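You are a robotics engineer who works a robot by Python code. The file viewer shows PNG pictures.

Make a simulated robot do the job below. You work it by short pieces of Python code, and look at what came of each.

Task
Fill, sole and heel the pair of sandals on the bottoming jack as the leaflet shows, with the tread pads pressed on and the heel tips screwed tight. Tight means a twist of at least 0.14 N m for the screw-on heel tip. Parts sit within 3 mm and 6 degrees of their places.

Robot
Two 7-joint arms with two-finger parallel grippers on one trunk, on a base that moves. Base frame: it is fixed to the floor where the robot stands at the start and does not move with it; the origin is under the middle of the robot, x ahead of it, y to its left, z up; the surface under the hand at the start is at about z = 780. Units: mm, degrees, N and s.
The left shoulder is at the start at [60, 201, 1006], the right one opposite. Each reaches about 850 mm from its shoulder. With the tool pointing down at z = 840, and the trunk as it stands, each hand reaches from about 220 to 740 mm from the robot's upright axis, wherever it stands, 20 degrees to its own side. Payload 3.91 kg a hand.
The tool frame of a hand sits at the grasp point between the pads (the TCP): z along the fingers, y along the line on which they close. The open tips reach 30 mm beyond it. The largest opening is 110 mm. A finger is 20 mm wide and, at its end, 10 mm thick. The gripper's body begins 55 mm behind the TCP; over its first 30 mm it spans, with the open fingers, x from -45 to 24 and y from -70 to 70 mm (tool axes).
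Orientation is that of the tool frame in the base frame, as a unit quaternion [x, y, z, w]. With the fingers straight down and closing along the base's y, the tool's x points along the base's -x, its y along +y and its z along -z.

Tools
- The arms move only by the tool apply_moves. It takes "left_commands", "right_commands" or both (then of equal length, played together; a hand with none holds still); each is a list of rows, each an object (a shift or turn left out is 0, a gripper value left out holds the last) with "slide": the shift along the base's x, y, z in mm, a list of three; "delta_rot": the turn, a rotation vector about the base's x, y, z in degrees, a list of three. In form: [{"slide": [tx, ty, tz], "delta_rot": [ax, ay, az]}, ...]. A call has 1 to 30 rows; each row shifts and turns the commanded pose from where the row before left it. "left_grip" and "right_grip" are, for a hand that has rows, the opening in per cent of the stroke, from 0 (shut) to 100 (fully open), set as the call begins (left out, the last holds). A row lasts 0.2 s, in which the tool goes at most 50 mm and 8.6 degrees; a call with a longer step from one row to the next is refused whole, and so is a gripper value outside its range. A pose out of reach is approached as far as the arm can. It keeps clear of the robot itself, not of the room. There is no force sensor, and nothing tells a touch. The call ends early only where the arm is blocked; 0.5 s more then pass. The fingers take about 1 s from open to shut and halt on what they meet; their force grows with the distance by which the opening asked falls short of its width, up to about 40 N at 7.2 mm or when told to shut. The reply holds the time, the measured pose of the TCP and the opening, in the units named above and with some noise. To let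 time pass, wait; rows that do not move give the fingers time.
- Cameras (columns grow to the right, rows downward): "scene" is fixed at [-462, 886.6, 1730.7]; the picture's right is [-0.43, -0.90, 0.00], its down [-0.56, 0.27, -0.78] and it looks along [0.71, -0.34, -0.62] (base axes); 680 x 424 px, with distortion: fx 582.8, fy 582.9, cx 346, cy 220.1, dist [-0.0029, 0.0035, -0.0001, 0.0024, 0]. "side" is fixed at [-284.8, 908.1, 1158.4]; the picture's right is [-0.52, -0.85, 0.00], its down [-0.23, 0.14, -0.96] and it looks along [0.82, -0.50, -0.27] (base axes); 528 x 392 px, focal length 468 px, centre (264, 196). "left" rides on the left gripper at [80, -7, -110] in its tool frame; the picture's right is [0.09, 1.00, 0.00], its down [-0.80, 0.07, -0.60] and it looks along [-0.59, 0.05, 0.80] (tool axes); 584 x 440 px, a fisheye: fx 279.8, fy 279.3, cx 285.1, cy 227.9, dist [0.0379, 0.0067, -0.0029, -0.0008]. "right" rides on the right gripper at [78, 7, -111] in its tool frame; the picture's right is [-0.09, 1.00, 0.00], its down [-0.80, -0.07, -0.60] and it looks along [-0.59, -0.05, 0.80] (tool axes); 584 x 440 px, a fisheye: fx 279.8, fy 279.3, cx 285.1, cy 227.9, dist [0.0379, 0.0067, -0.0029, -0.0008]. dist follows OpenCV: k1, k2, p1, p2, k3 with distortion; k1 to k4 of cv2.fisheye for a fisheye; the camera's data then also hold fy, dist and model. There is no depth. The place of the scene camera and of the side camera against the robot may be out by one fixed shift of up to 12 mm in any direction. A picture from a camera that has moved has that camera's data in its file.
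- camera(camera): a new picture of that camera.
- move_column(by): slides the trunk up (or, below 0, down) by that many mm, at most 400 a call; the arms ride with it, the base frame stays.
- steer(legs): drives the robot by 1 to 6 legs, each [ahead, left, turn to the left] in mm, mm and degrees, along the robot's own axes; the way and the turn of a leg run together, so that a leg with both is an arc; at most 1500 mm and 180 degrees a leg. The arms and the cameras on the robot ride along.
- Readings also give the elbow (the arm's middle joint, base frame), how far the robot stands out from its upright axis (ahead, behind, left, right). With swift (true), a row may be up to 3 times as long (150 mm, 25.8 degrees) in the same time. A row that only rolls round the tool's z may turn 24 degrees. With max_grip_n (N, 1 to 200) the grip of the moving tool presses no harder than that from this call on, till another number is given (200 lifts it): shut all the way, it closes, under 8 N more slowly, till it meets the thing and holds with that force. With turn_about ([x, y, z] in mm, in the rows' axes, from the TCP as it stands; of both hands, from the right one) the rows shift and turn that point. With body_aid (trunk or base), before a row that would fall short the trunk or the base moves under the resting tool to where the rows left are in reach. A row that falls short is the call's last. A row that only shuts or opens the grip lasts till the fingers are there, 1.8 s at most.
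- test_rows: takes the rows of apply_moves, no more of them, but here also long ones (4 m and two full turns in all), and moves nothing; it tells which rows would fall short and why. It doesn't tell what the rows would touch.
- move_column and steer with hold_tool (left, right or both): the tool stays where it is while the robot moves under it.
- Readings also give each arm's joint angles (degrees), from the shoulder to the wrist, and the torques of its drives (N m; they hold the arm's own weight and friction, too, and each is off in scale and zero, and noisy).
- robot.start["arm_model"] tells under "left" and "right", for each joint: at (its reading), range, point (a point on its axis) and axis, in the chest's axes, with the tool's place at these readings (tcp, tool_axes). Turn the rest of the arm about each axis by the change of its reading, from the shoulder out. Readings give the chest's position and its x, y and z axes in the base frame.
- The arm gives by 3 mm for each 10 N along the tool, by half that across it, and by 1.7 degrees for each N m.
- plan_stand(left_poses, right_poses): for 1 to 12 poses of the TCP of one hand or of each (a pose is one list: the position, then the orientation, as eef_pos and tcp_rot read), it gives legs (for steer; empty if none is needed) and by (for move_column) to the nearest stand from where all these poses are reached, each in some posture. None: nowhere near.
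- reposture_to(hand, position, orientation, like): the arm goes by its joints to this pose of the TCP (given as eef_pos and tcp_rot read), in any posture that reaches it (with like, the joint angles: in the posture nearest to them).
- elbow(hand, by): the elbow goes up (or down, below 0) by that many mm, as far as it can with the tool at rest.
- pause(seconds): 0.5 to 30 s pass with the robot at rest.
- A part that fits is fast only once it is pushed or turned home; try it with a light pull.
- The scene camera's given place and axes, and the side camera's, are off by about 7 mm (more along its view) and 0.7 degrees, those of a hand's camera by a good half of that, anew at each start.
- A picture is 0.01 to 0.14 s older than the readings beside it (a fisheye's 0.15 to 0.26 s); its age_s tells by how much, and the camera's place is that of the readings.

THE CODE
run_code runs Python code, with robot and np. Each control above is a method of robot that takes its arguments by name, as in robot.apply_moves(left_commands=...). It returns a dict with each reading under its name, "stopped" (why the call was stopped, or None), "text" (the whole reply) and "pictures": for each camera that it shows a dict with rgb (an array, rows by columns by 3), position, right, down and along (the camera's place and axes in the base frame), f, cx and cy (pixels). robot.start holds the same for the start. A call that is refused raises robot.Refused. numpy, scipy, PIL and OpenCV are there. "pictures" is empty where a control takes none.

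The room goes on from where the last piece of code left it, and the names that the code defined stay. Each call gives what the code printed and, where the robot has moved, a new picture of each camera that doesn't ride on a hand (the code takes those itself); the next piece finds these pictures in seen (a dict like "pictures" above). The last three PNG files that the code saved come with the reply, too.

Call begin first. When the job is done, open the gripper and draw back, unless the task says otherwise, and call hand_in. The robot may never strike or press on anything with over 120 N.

Request:
begin()

```text
The code runs in /workdir/runs/start0.
clock: 0.0
left_eef_pos: [380.0, 478.1, 1093.9]
left_tcp_rot: [0.0, 1.0, -0.001, 0.0]
left_gripper_width: 110.1
left_joint angles: [23.9, 7.6, -2.8, 75.7, -17.5, 87.5, -27.3]
left_joint torques: [-3.49, -10.26, 1.22, -5.68, 0.17, 0.13, -0.05]
left_elbow: [101.3, 334.4, 1314.7]
right_eef_pos: [444.4, 13.7, 1187.8]
right_tcp_rot: [0.0, 1.0, -0.002, -0.001]
right_gripper_width: 110.1
right_joint angles: [-53.5, 37.2, -26.7, 51.7, -1.5, 104.5, 29.9]
right_joint torques: [-4.1, -9.65, 0.5, -4.3, 0.09, -0.01, -0.02]
right_elbow: [182.3, -142.5, 1314.7]
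trunk travel left (down, up): [-450.0, 140.0]
robot x, y, heading: [-0.1, 3.1, -0.1]
stands out: [496.0, 287.0, 548.0, 297.0]
chest position: [1.4, 1.1, 1004.8]
chest axes: [[1.0, 0.0, -0.0015], [0.0, 1.0, -0.0012], [0.0015, 0.0012, 1.0]]
at 0 s; pictures: scene, side
```

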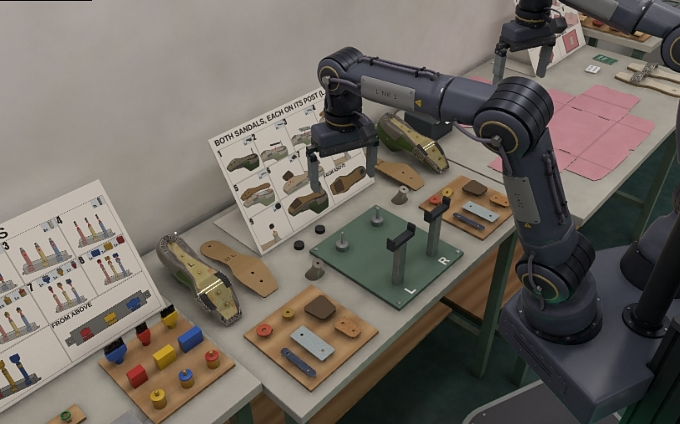

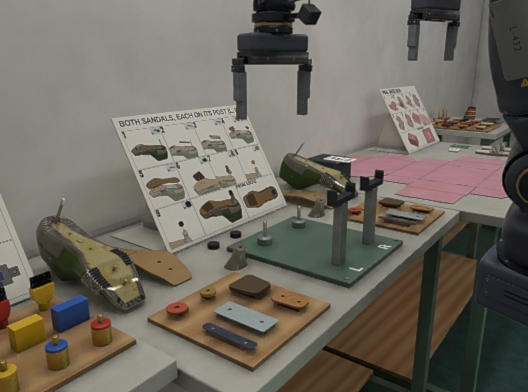

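```python
from PIL import Image
import cv2, json
print(robot.start.keys())
print(robot.start['text'])
print(robot.start['arm_model'])
def save(p,name,scale=1):
    im=Image.fromarray(p['rgb'])
    if scale!=1: im=im.resize((int(im.width*scale),int(im.height*scale)),Image.LANCZOS)
    im.save(name)
L=robot.camera(camera='left'); R=robot.camera(camera='right')
print(L['text'])
print({k:v for k,v in L['pictures']['left'].items() if k!='rgb'})
save(L['pictures']['left'],'l.png',2); save(R['pictures']['right'],'r.png',2)
save(robot.start['pictures']['scene'],'s.png',2.5)
```

```text
dict_keys(['stopped', 'text', 'clock', 'left_eef_pos', 'left_tcp_rot', 'left_gripper_width', 'left_joint angles', 'left_joint torques', 'left_elbow', 'right_eef_pos', 'right_tcp_rot', 'right_gripper_width', 'right_joint angles', 'right_joint torques', 'right_elbow', 'trunk travel left (down, up)', 'robot x, y, heading', 'stands out', 'chest position', 'chest axes', 'pictures', 'arm_model'])
clock: 0.0
left_eef_pos: [380.0, 478.1, 1093.9]
left_tcp_rot: [0.0, 1.0, -0.001, 0.0]
left_gripper_width: 110.1
left_joint angles: [23.9, 7.6, -2.8, 75.7, -17.5, 87.5, -27.3]
left_joint torques: [-3.49, -10.26, 1.22, -5.68, 0.17, 0.13, -0.05]
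left_elbow: [101.3, 334.4, 1314.7]
right_eef_pos: [444.4, 13.7, 1187.8]
right_tcp_rot: [0.0, 1.0, -0.002, -0.001]
right_gripper_width: 110.1
right_joint angles: [-53.5, 37.2, -26.7, 51.7, -1.5, 104.5, 29.9]
right_joint torques: [-4.1, -9.65, 0.5, -4.3, 0.09, -0.01, -0.02]
right_elbow: [182.3, -142.5, 1314.7]
trunk travel left (down, up): [-450.0, 140.0]
robot x, y, heading: [-0.1, 3.1, -0.1]
stands out: [496.0, 287.0, 548.0, 297.0]
chest position: [1.4, 1.1, 1004.8]
chest axes: [[1.0, 0.0, -0.0015], [0.0, 1.0, -0.0012], [0.0015, 0.0012, 1.0]]
{'left': {'at': [23.91, 7.57, -2.78, 75.73, -17.5, 87.51, -27.3], 'range': [[-129.0, 129.0], [-84.0, 118.0], [-147.0, 147.0], [2.0, 152.0], [-164.0, 164.0], [-115.0, 115.0], [-172.0, 172.0]], 'point': [[58.7, 145.2, -150.7], [58.5, 200.2, 0.5], [70.5, 239.7, 93.2], [98.7, 331.7, 309.3], [187.3, 377.5, 305.2], [375.7, 474.7, 296.5], [375.8, 474.8, 226.5]], 'axis': [[-0.0014, 0.3418, 0.9398], [-0.4049, 0.8591, -0.3131], [-0.119, -0.389, -0.9135], [-0.4484, 0.842, -0.3001], [-0.8879, -0.4582, 0.041], [-0.4586, 0.8886, 0.0003], [-0.002, -0.0014, 1.0]], 'slides': [False, False, False, False, False, False, False], 'tcp': [376.1, 475.0, 91.5], 'tool_axes': [[-1.0, 0.0, -0.002], [0.0, 1.0, 0.0014], [0.002, 0.0014, -1.0]]}, 'right': {'at': [-53.51, 37.25, -26.74, 51.68, -1.49, 104.48, 29.94], 'range': [[-129.0, 129.0], [-84.0, 118.0], [-147.0, 147.0], [2.0, 152.0], [-164.0, 164.0], [-115.0, 115.0], [-172.0, 172.0]], 'point': [[58.7, -147.2, -151.0], [58.5, -202.6, 0.1], [94.8, -184.0, 92.9], [179.6, -140.7, 309.5], [263.3, -92.4, 334.7], [441.2, 10.1, 388.3], [441.3, 10.2, 318.3]], 'axis': [[0.0014, 0.344, -0.939], [-0.8043, 0.5583, 0.2033], [0.3585, 0.1831, 0.9154], [-0.5051, 0.8627, 0.0252], [0.8383, 0.4833, 0.2525], [-0.4995, 0.8663, 0.0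], [0.0022, 0.0013, -1.0]], 'slides': [False, False, False, False, False, False, False], 'tcp': [441.6, 10.4, 183.2], 'tool_axes': [[-1.0, -0.0006, -0.0022], [-0.0006, 1.0, 0.0013], [0.0022, 0.0013, -1.0]]}}
taken
{'position': array([ 299.3,  469.9, 1205.3]), 'right': array([-0.0867,  0.9962, -0.0015]), 'down': array([0.8009, 0.0706, 0.5946]), 'along': array([ 0.5924,  0.0504, -0.804 ]), 'f': 279.8, 'cx': 285.1, 'cy': 227.9, 'fy': 279.3, 'dist': array([ 0.0379,  0.0067, -0.0029, -0.0008]), 'model': 'fisheye', 'age_s': 0.239}
at 0 s; pictures: l.png, r.png, s.png
```

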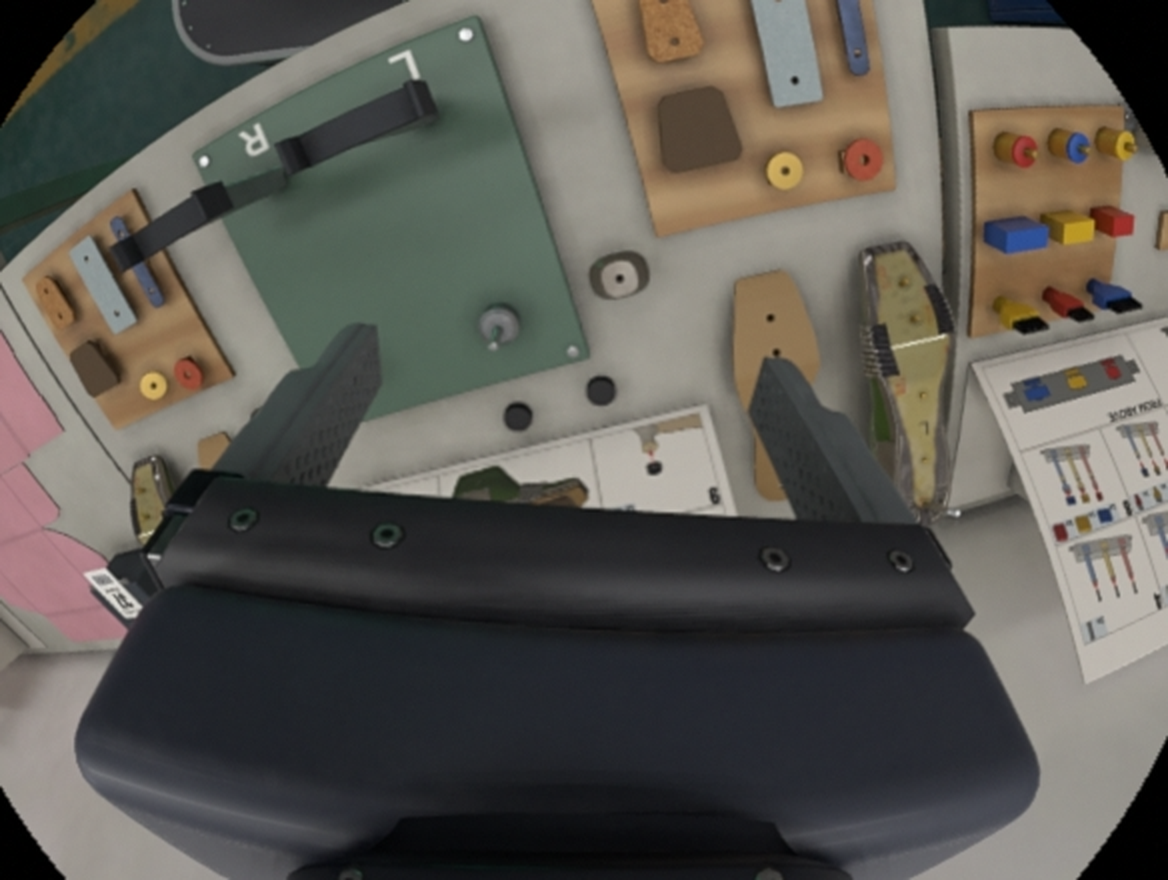

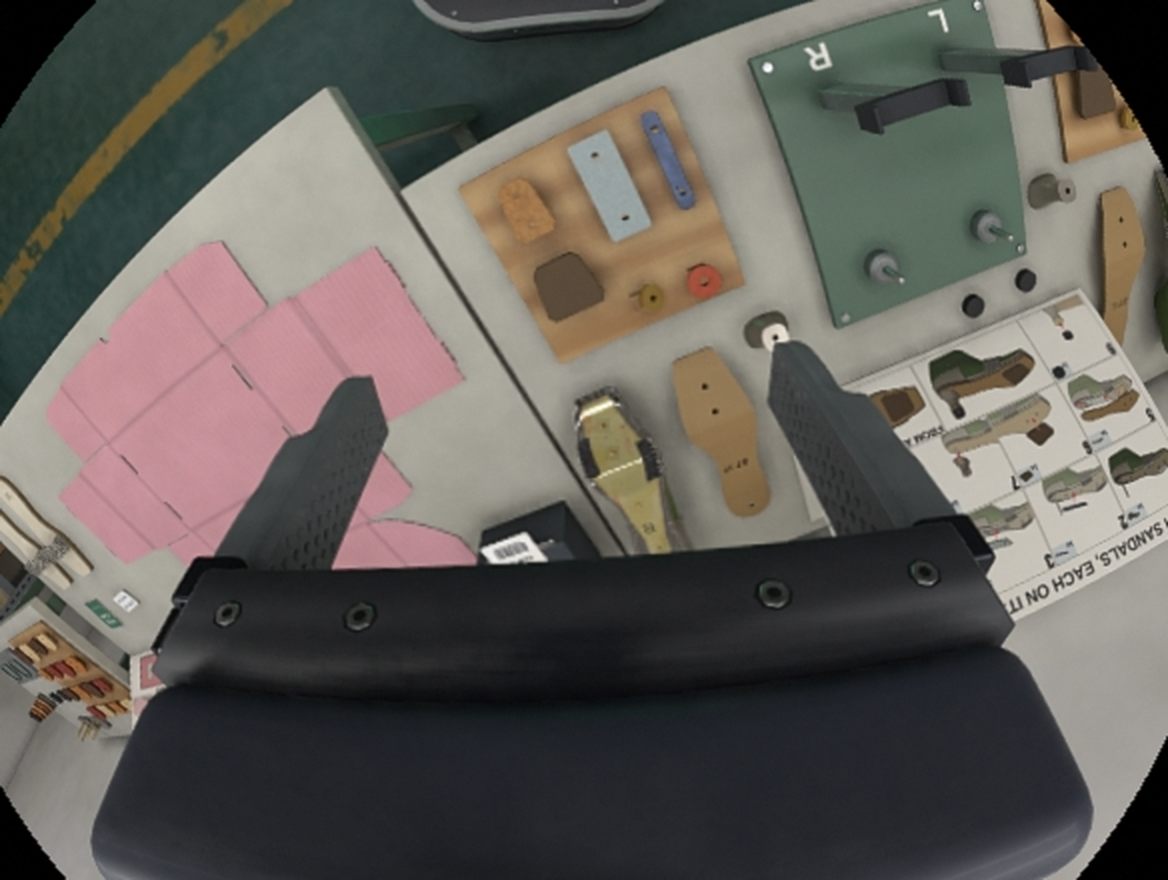

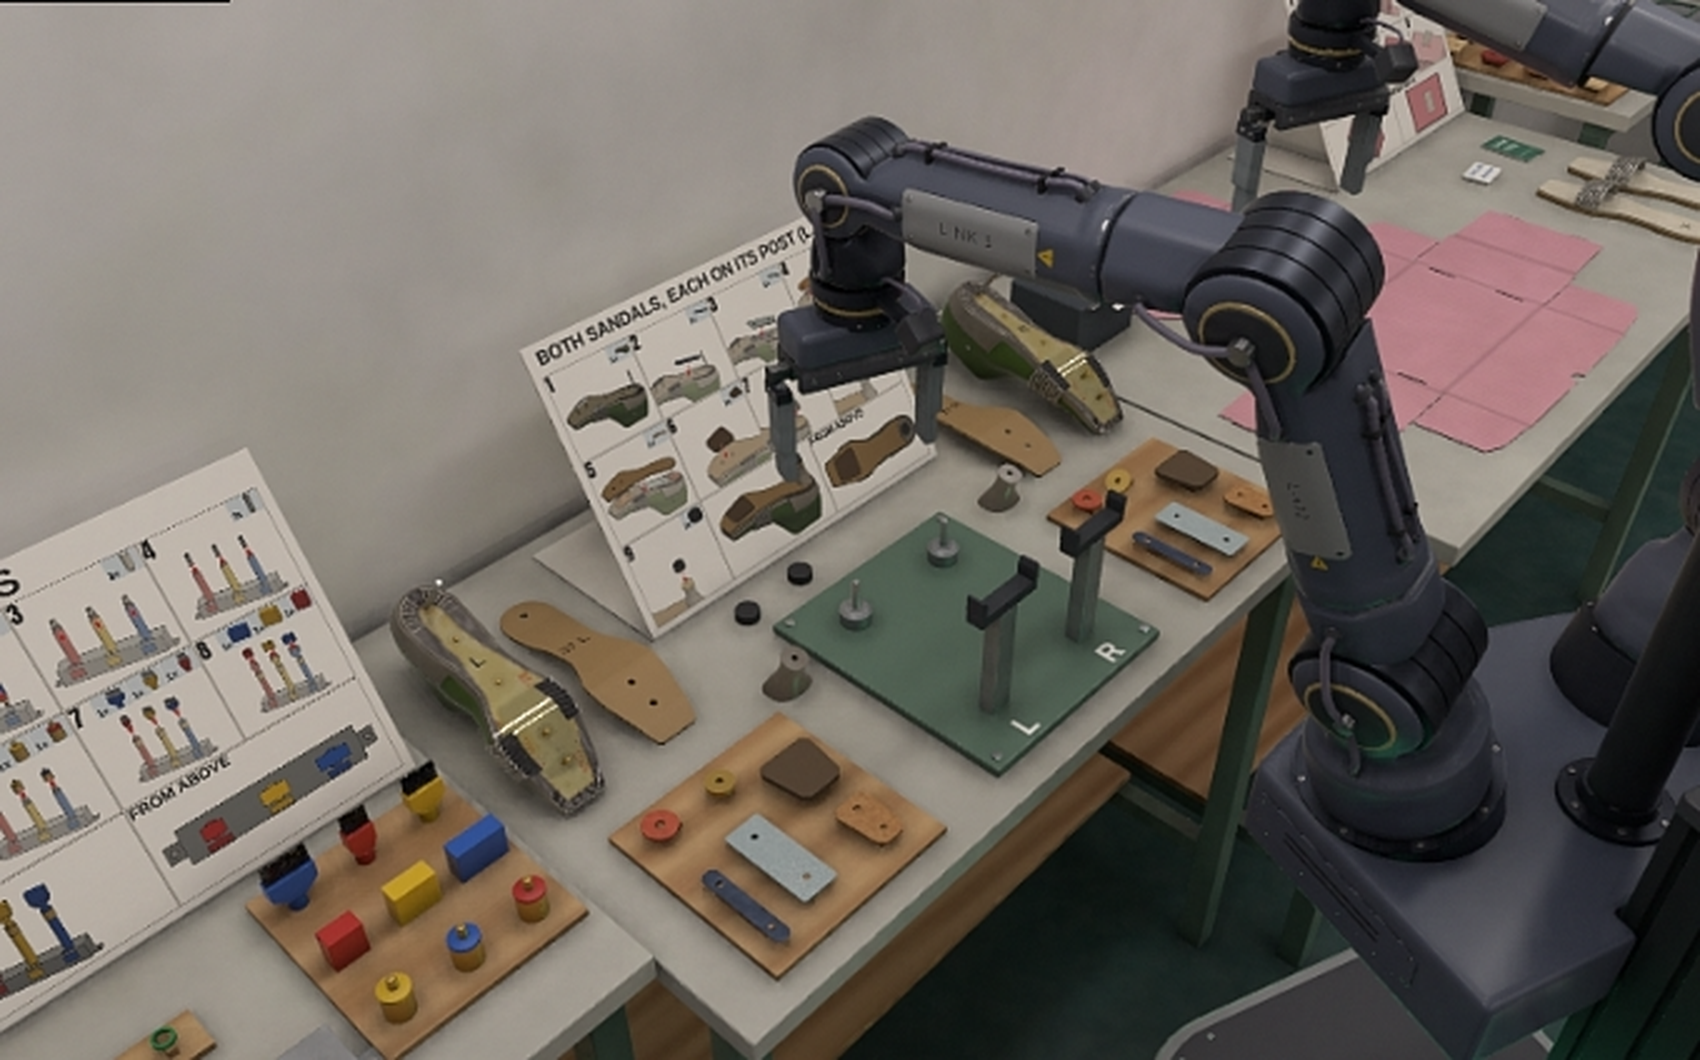

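```python
from scipy.spatial.transform import Rotation as Rot
import time, pickle
np.set_printoptions(precision=2,suppress=True,linewidth=160)
def ray(p,u,v):
    fx=p['f']; fy=p.get('fy',fx)
    x=(u-p['cx'])/fx; y=(v-p['cy'])/fy
    if p.get('model')=='fisheye':
        k=p['dist']; td=np.hypot(x,y); t=td
        for _ in range(20):
            t=td/(1+k[0]*t**2+k[1]*t**4+k[2]*t**6+k[3]*t**8)
        s=np.sin(t)/td if td>1e-9 else 1
        d=np.array([x*s,y*s,np.cos(t)])
    else:
        if p.get('dist') is not None:
            K=np.array([[fx,0,p['cx']],[0,fy,p['cy']],[0,0,1]])
            x,y=cv2.undistortPoints(np.array([[[u,v]]],float),K,np.array(p['dist'],float))[0,0]
        d=np.array([x,y,1.]);d/=np.linalg.norm(d)
    return d[0]*np.array(p['right'])+d[1]*np.array(p['down'])+d[2]*np.array(p['along'])
def hit(p,u,v,z):
    d=ray(p,u,v); o=np.array(p['position']); return o+d*(z-o[2])/d[2]
def proj(p,P):
    P=np.asarray(P,float); sh=P.shape[:-1]; Q=P.reshape(-1,3)-np.array(p['position'])
    x=Q@np.array(p['right']);y=Q@np.array(p['down']);z=Q@np.array(p['along'])
    fx=p['f']; fy=p.get('fy',fx)
    if p.get('model')=='fisheye':
        k=p['dist']; r=np.hypot(x,y)+1e-12; t=np.arctan2(r,z)
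        td=t*(1+k[0]*t**2+k[1]*t**4+k[2]*t**6+k[3]*t**8)
        u=p['cx']+fx*td*x/r; v=p['cy']+fy*td*y/r
    else:
        a=x/z;b=y/z
        if p.get('dist') is not None:
            k1,k2,p1,p2,k3=p['dist'];r2=a*a+b*b;c=1+k1*r2+k2*r2**2+k3*r2**3
            a,b=a*c+2*p1*a*b+p2*(r2+2*a*a), b*c+p1*(r2+2*b*b)+2*p2*a*b
        u=p['cx']+fx*a;v=p['cy']+fy*b
    return np.stack([u,v],-1).reshape(sh+(2,))
def tri(obs):
    A=np.zeros((3,3));b=np.zeros(3)
    for p,u,v in obs:
        d=ray(p,u,v);M=np.eye(3)-np.outer(d,d);A+=M;b+=M@np.array(p['position'])
    X=np.linalg.solve(A,b)
    return X,[np.round(proj(p,X)-[u,v],1).tolist() for p,u,v in obs]
pl=L['pictures']['left'];pr=R['pictures']['right'];sc=robot.start['pictures']['scene'];sd=robot.start['pictures']['side']
for n,(u,v) in dict(jackLnear=(480,16),jackLfar=(589,357),jackRnear=(193,155),leafL=(708,405),heelL=(619,278),tip1=(600,390),tip2=(517,416),trayL=(660,237),trayL2=(896,189)).items():
    print(n,hit(pl,u/2,v/2,780))
for n,(u,v) in dict(jackRnear=(749,58),jackRfar=(838,328),jackLfar=(1026,255),leafL=(1090,290),tip1=(1025,280),tip2=(973,305)).items():
    print(n,hit(pr,u/2,v/2,780))
for n,(u,v) in dict(jackLnear=(998,776),jackLfar=(775,630),jackRnear=(1159,633),leafL=(653,638),leafR=(938,458)).items():
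    print(n,hit(sc,u/2.5,v/2.5,780))
print(tri([(sc,520/2.5,351/2.5),(sd,110,119)]))
```

```text
jackLnear [246.24 402.99 780.  ]
jackLfar [507.89 503.35 780.  ]
jackRnear [338.35 167.42 780.  ]
leafL [544.84 615.49 780.  ]
heelL [435.93 519.65 780.  ]
tip1 [539.05 516.28 780.  ]
tip2 [572.34 444.9  780.  ]
trayL [399.08 546.85 780.  ]
trayL2 [325.51 732.58 780.  ]
jackRnear [338.57 176.63 780.  ]
jackRfar [605.06 285.1  780.  ]
jackLfar [513.02 521.44 780.  ]
leafL [549.25 650.87 780.  ]
tip1 [543.2  529.34 780.  ]
tip2 [576.97 457.92 780.  ]
jackLnear [279.41 401.92 780.  ]
jackLfar [541.67 503.51 780.  ]
jackRnear [375.35 166.51 780.  ]
leafL [582.29 615.52 780.  ]
leafR [733.3  221.47 780.  ]
(array([ 705.12,  673.44, 1051.77]), [[0.2, -0.0], [-0.3, -0.0]])
at 0 s; pictures: none, as the robot has not moved
```

```python
print(tri([(pl,589/2,357/2),(pr,1026/2,255/2)]),tri([(pl,589/2,357/2),(pr,1026/2,255/2),(sc,775/2.5,630/2.5)]))
print(tri([(pl,193/2,155/2),(pr,749/2,58/2),(sc,1159/2.5,633/2.5)]))
ST={'r':robot.start}
def upd(r):
    ST['r']=r
    if r.get('stopped'): print('STOPPED:',r['stopped'])
    return r
def pose(h):
    r=ST['r']; return np.array(r[h+'_eef_pos'],float),Rot.from_quat(r[h+'_tcp_rot'])
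RD=Rot.from_quat([0,1,0,0])
def ori(yaw=0,pitch=0,roll=0):
    # pitch>0: fingers point forward (along yawed x)
    return Rot.from_euler('z',yaw,degrees=True)*Rot.from_euler('y',-pitch,degrees=True)*Rot.from_euler('x',roll,degrees=True)*RD
CMD={h:pose(h) for h in('left','right')}
def rows_for(dp,dr,step=40,astep=8):
    n=max(1,int(np.ceil(np.linalg.norm(dp)/step)),int(np.ceil(np.linalg.norm(dr)/astep)))
    return [{'slide':(np.array(dp)/n).tolist(),'delta_rot':(np.array(dr)/n).tolist()} for _ in range(n)]
def send(h,rows,grip=None,**kw):
    r=None
    for i in range(0,len(rows),30):
        a={h+'_commands':rows[i:i+30]}
        if grip is not None:a[h+'_grip']=float(grip)
        r=upd(robot.apply_moves(**a,**kw))
        if r.get('stopped'):break
    return r
def goto(h,p=None,R=None,step=40,astep=8,grip=None,meas=False,**kw):
    p0,R0=pose(h) if meas else CMD[h]
    p=p0 if p is None else np.array(p,float); R=R0 if R is None else R
    r=send(h,rows_for(p-p0,(R*R0.inv()).as_rotvec(degrees=True),step,astep),grip,**kw)
    CMD[h]=(p,R)
    if r.get('stopped'):
        CMD[h]=pose(h); print(r['text'])
    return r
def err(h):
    p,R=pose(h);return p-CMD[h][0],(R*CMD[h][1].inv()).as_rotvec(degrees=True)
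def show(h):
    p,R=pose(h);e=err(h);print(h,'p',p,'err',e[0],e[1],'w',ST['r'][h+'_gripper_width'],'q',ST['r'][h+'_joint angles'])
PICS={}
def cam(c,name=None):
    p=robot.camera(camera=c)['pictures'][c]
    if c in('left','right'):
        p['tcp']=pose(c); p['hand']=c
    if name:PICS[name]=p
    return p
def pin(p,target,fov=50,size=(1000,800),up=(0,0,1)):
    # virtual pinhole view from p aimed at target
    o=np.array(p['position']);a=np.array(target,float)-o;a/=np.linalg.norm(a)
    r=np.cross(a,up);r/=np.linalg.norm(r);d=np.cross(a,r)
    f=size[0]/2/np.tan(np.radians(fov/2))
    uu,vv=np.meshgrid(np.arange(size[0])-size[0]/2,np.arange(size[1])-size[1]/2)
    P=o+100*(a+uu[...,None]/f*r+vv[...,None]/f*d)
    m=proj(p,P).astype(np.float32)
    im=cv2.remap(p['rgb'],m[...,0],m[...,1],cv2.INTER_CUBIC)
    return dict(rgb=im,position=o,right=r,down=d,along=a,f=f,cx=size[0]/2,cy=size[1]/2)
print(robot.test_rows(left_commands=[{'slide':[130,-100,-20],'delta_rot':(ori(21,35)*RD.inv()).as_rotvec(degrees=True).tolist()}])['text'])
```

```text
(array([504.41, 503.17, 796.16]), [[0.4, 2.5], [-0.5, -1.9]]) (array([508.5 , 506.94, 798.32]), [[2.5, 5.5], [0.9, 0.3], [3.7, 3.0]])
(array([343.13, 179.2 , 800.94]), [[-1.1, 4.3], [5.1, 2.2], [4.4, 3.1]])
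every row is in reach
at 0 s; pictures: scene, side
```

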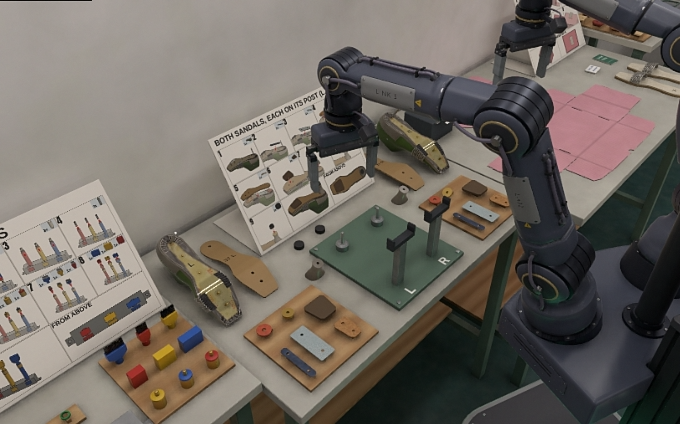

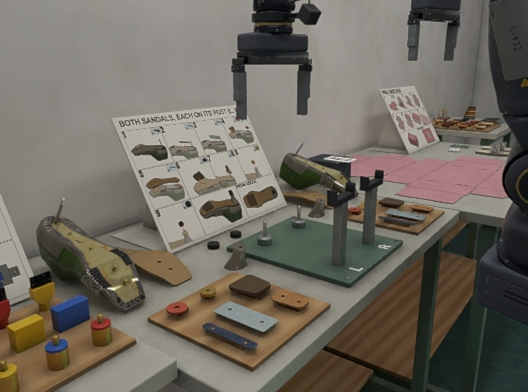

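```python
goto('left',[520,385,1080],ori(21,45)); show('left')
p=cam('left','leaf0'); save(p,'l.png',2)
save(pin(p,[680,440,915],80,(1400,1000)),'v.png')
```

```text
left p [ 517.5  382.6 1082.8] err [-2.5 -2.4  2.8] [-0.03  0.16  0.08] w 110.1 q [10.6, 4.0, 2.8, 101.6, -47.1, 32.2, 36.3]
at 3 s; pictures: scene, side, l.png, v.png
```

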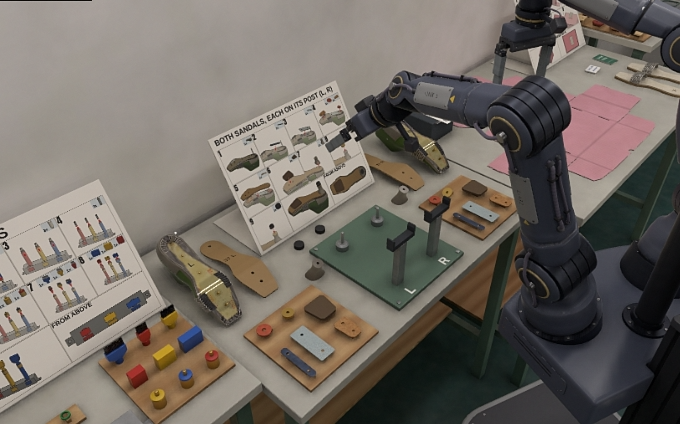

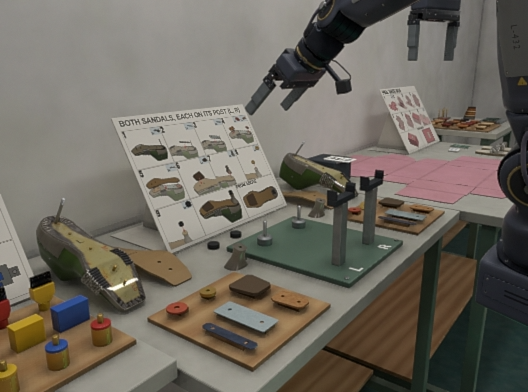

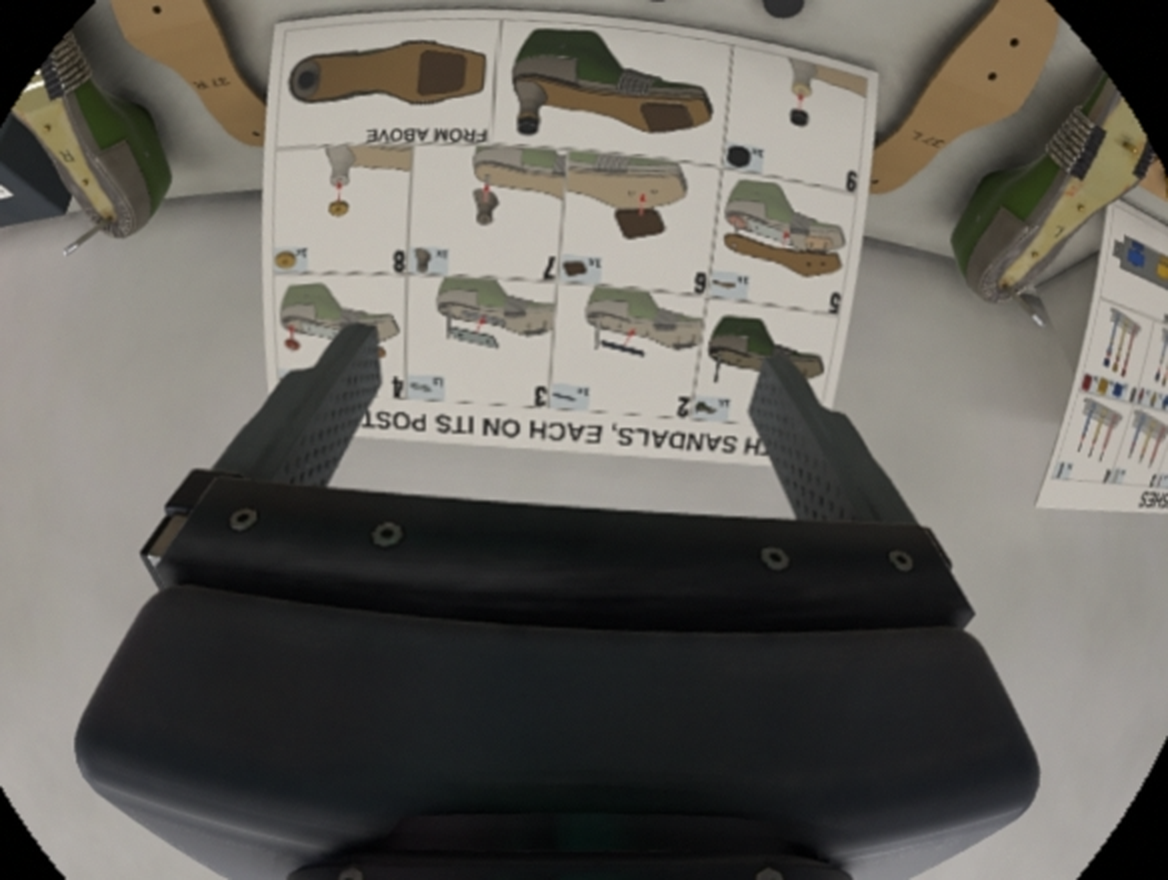

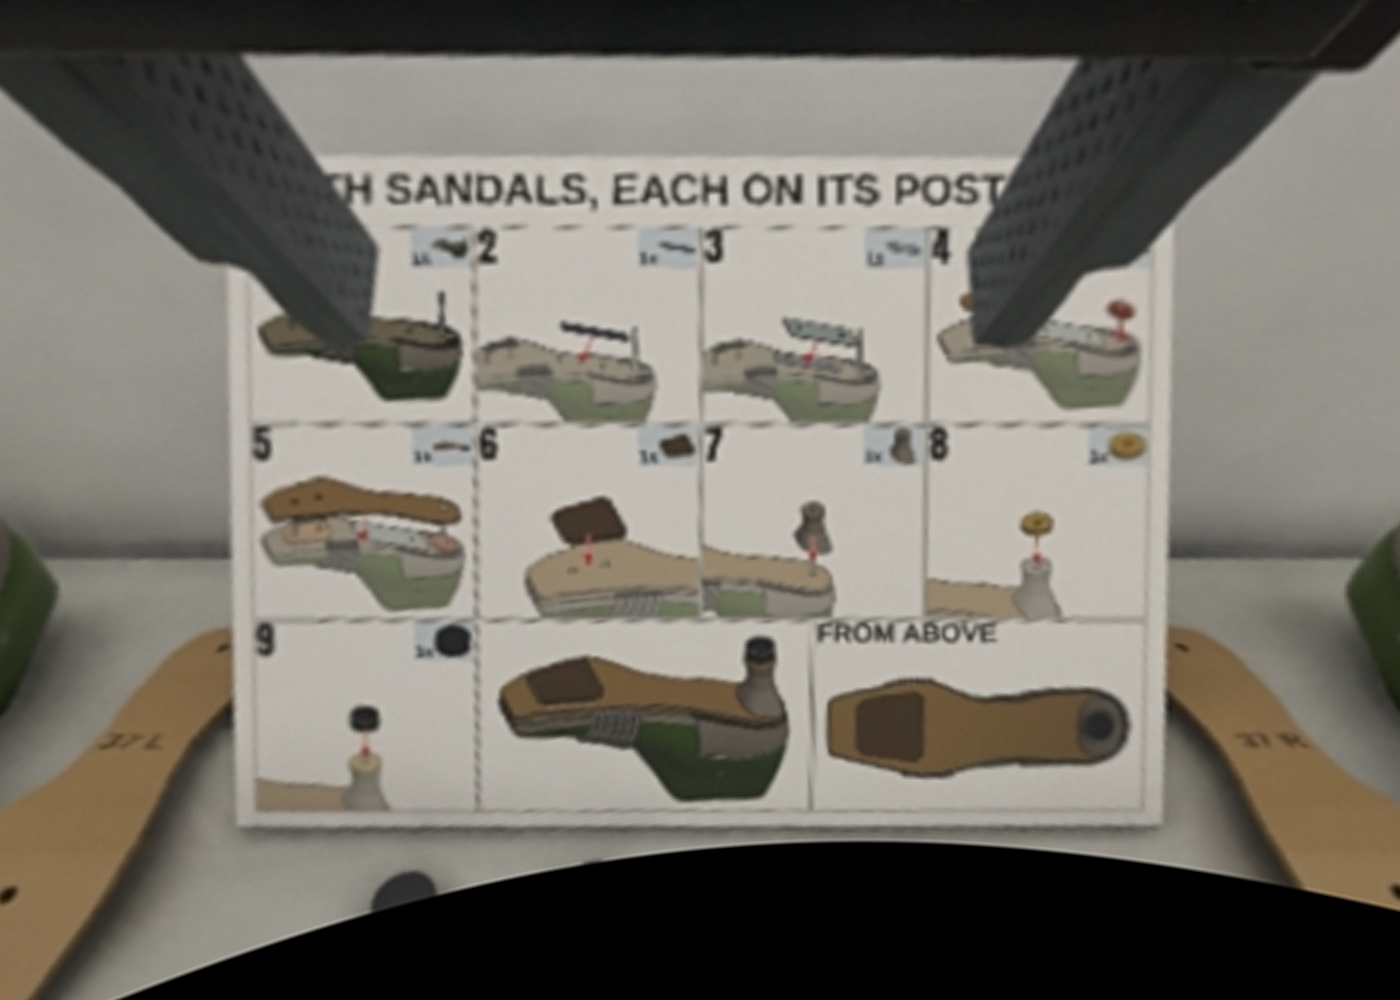

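```python
v=pin(p,[680,440,915],80,(1400,1000))
BL,e=tri([(v,238,826),(sc,653/2.5,638/2.5),(sd,170,252)]);print(BL,e)
BR,e=tri([(v,1163,823),(sc,938/2.5,458/2.5),(sd,286,205)]);print(BR,e)
sn=seen['scene']
print(tri([(sn,338,81),(seen['side'],243,104)]))
print(tri([(sn,208,140),(seen['side'],110,119)]))
print(ST['r']['text'])
```

```text
[552.35 614.6  794.84] [[-2.1, -35.0], [3.9, 2.8], [0.4, 2.3]]
[695.83 234.45 799.9 ] [[-17.1, -29.8], [2.4, 2.2], [1.6, 0.4]]
(array([ 847.34,  282.47, 1056.6 ]), [[0.1, 0.1], [-0.1, -0.1]])
(array([ 707.25,  672.91, 1051.54]), [[0.2, -0.0], [-0.3, -0.0]])
clock: 2.6
left_eef_pos: [517.5, 382.6, 1082.8]
left_tcp_rot: [-0.169, 0.909, 0.07, 0.375]
left_gripper_width: 110.1
left_joint angles: [10.6, 4.0, 2.8, 101.6, -47.1, 32.2, 36.3]
left_joint torques: [-3.99, -8.6, 2.03, -5.88, -0.05, -0.45, -0.1]
left_elbow: [82.8, 322.5, 1318.6]
right_eef_pos: [444.7, 13.6, 1187.5]
right_tcp_rot: [0.0, 1.0, -0.002, -0.001]
right_gripper_width: 110.1
right_joint angles: [-53.5, 37.3, -26.7, 51.6, -1.5, 104.5, 29.9]
right_joint torques: [-4.2, -9.45, 0.41, -4.52, 0.06, -0.04, 0.02]
right_elbow: [182.3, -142.5, 1314.7]
left joints allow a turn about the tool's z of: [210.0, -130.0]
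trunk travel left (down, up): [-450.0, 140.0]
robot x, y, heading: [-0.1, 3.1, -0.1]
stands out: [567.0, 287.0, 455.0, 297.0]
chest position: [1.5, 0.8, 1004.8]
chest axes: [[1.0, 0.0, -0.0016], [0.0, 1.0, -0.0009], [0.0016, 0.0009, 1.0]]
at 3 s; pictures: none, as the robot has not moved
```

```python
CAMT={'left':np.array([80,-7,-110.]),'right':np.array([78,7,-111.])}
ex=np.array([np.cos(np.radians(21)),np.sin(np.radians(21)),0]);ey=np.array([-ex[1],ex[0],0]);ez=np.array([0,0,1.])
nrm=-ex*np.cos(np.radians(31))+ez*np.sin(np.radians(31)); upl=ex*np.sin(np.radians(31))+ez*np.cos(np.radians(31))
C0=np.array([685,450,910.])
Rl=ori(21,55)
for nm,s in (('a',100),('b',-100)):
    c=C0+nrm*225+ey*s+upl*25
    goto('left',c-Rl.apply(CAMT['left']),Rl); show('left')
    p=cam('left','leaf'+nm)
    save(pin(p,C0+ey*s+upl*50,70,(1400,1100)),nm+'.png')
```

```text
left p [ 603.1  531.  1049.7] err [-2.48 -3.13 -0.05] [ 0.12  0.02 -0.02] w 110.1 q [33.0, 22.3, 8.4, 80.4, -28.4, 15.0, 6.6]
left p [ 676.7  346.1 1049.4] err [-0.56 -1.31 -0.35] [ 0.12  0.02 -0.02] w 110.1 q [-14.9, 31.8, -26.9, 81.3, -51.2, 17.8, 52.0]
at 7 s; pictures: scene, side, a.png, b.png
```

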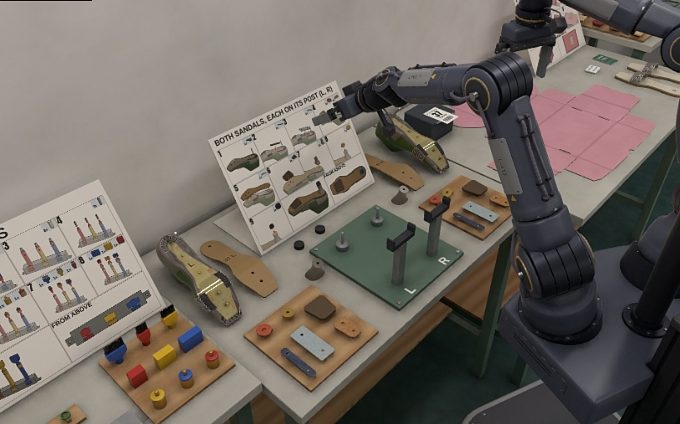

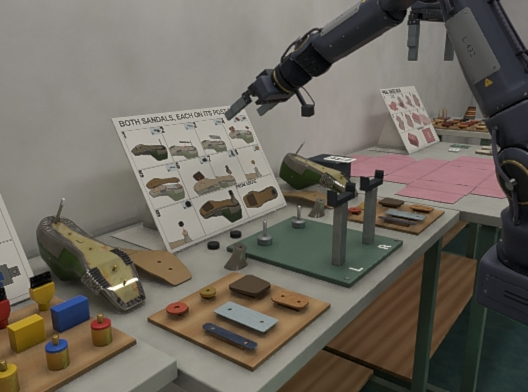

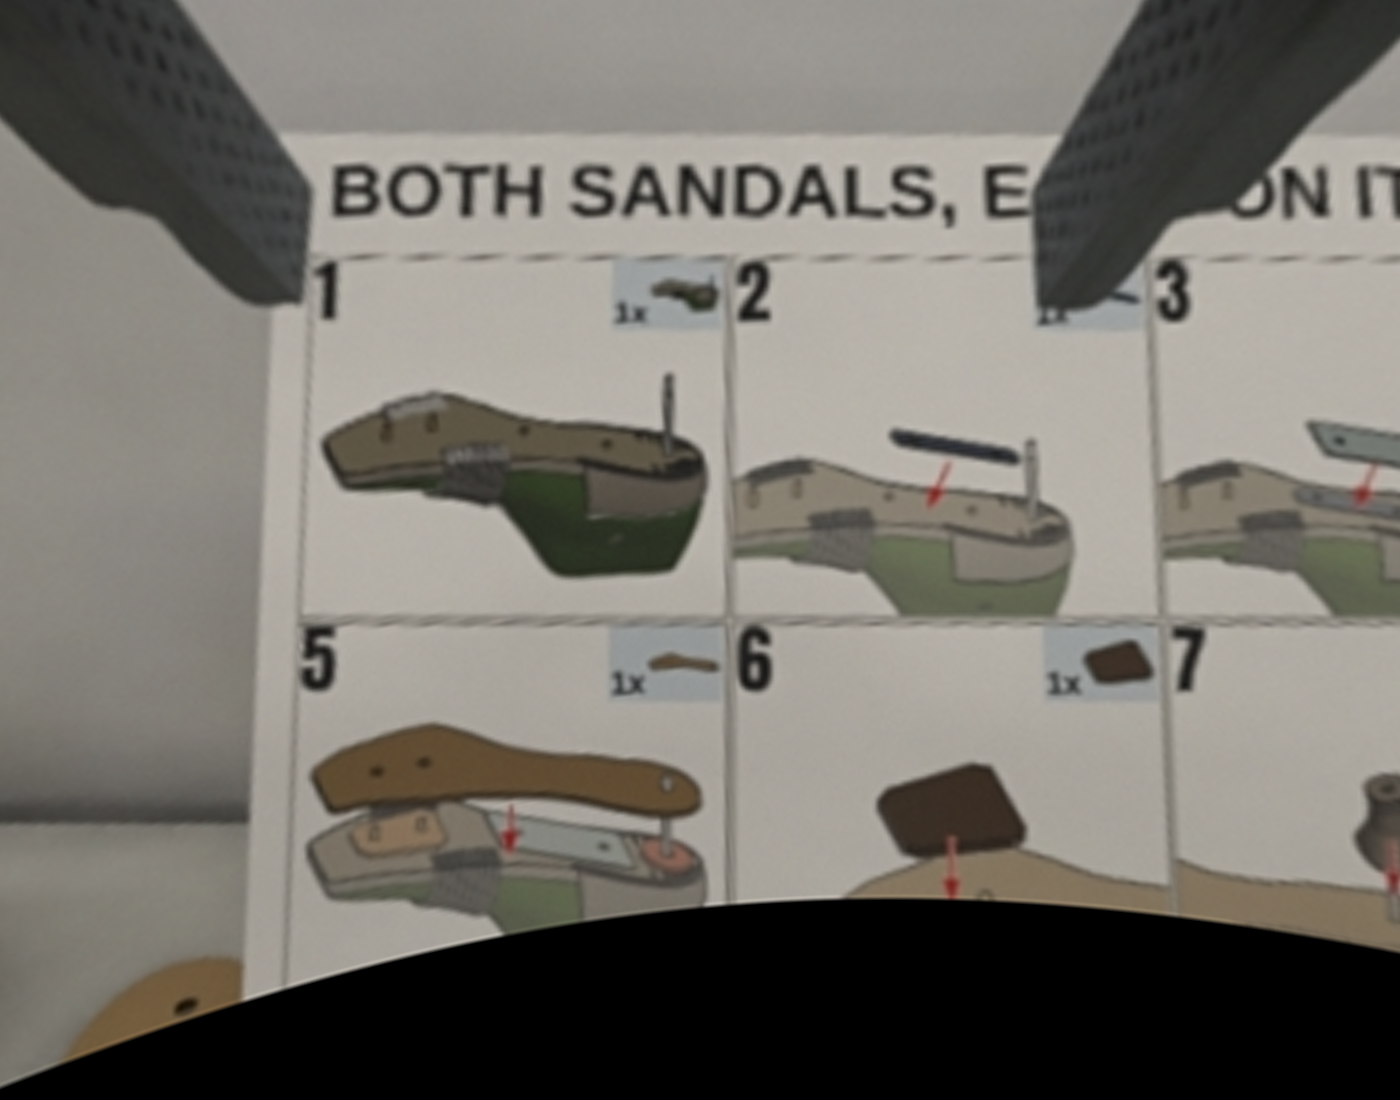

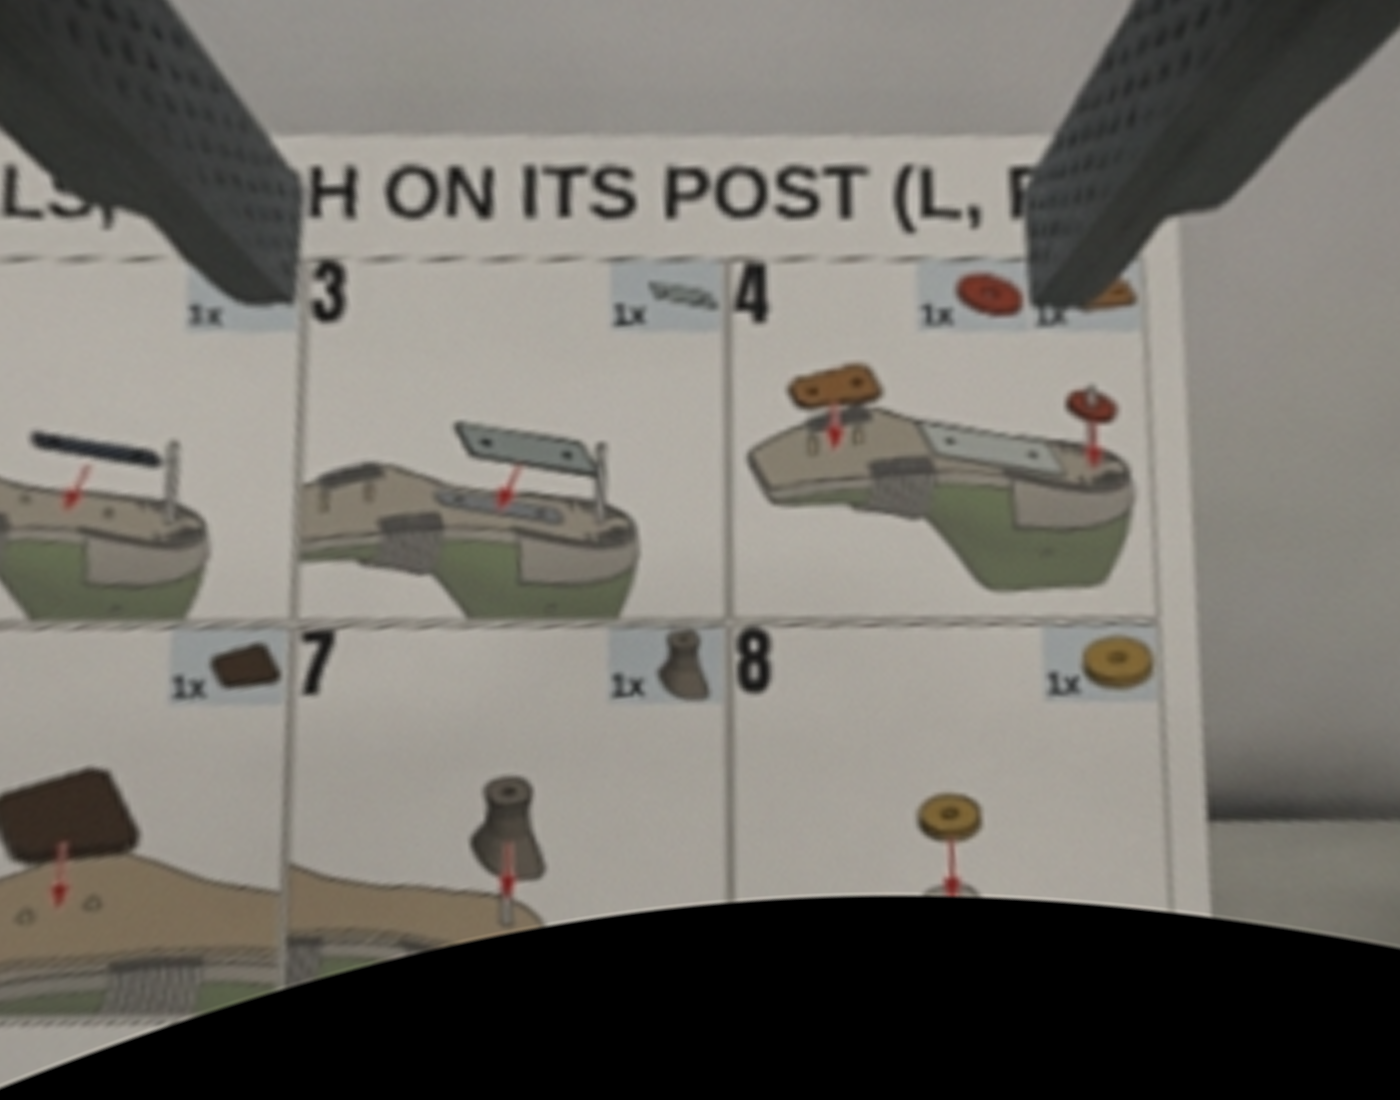

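```python
Rl=ori(21,48)
for nm,s in (('c',-90),('d',70)):
    c=C0+nrm*225+ey*s-upl*60
    goto('left',c-Rl.apply(CAMT['left']),Rl); show('left')
    p=cam('left','leaf'+nm)
    save(pin(p,C0+ey*s-upl*45,70,(1400,1100)),nm+'.png')
```

```text
left p [629.3 339.  963.9] err [-2.83 -1.8   3.6 ] [-0.06  0.12  0.04] w 110.1 q [-19.8, 34.6, -36.7, 94.2, -54.3, 9.0, 60.8]
left p [573.1 488.8 962.3] err [-1.69 -1.37  2.  ] [-0.06  0.12  0.04] w 110.1 q [24.9, 23.5, -2.1, 93.5, -46.2, 8.6, 28.5]
at 9 s; pictures: scene, side, c.png, d.png
```

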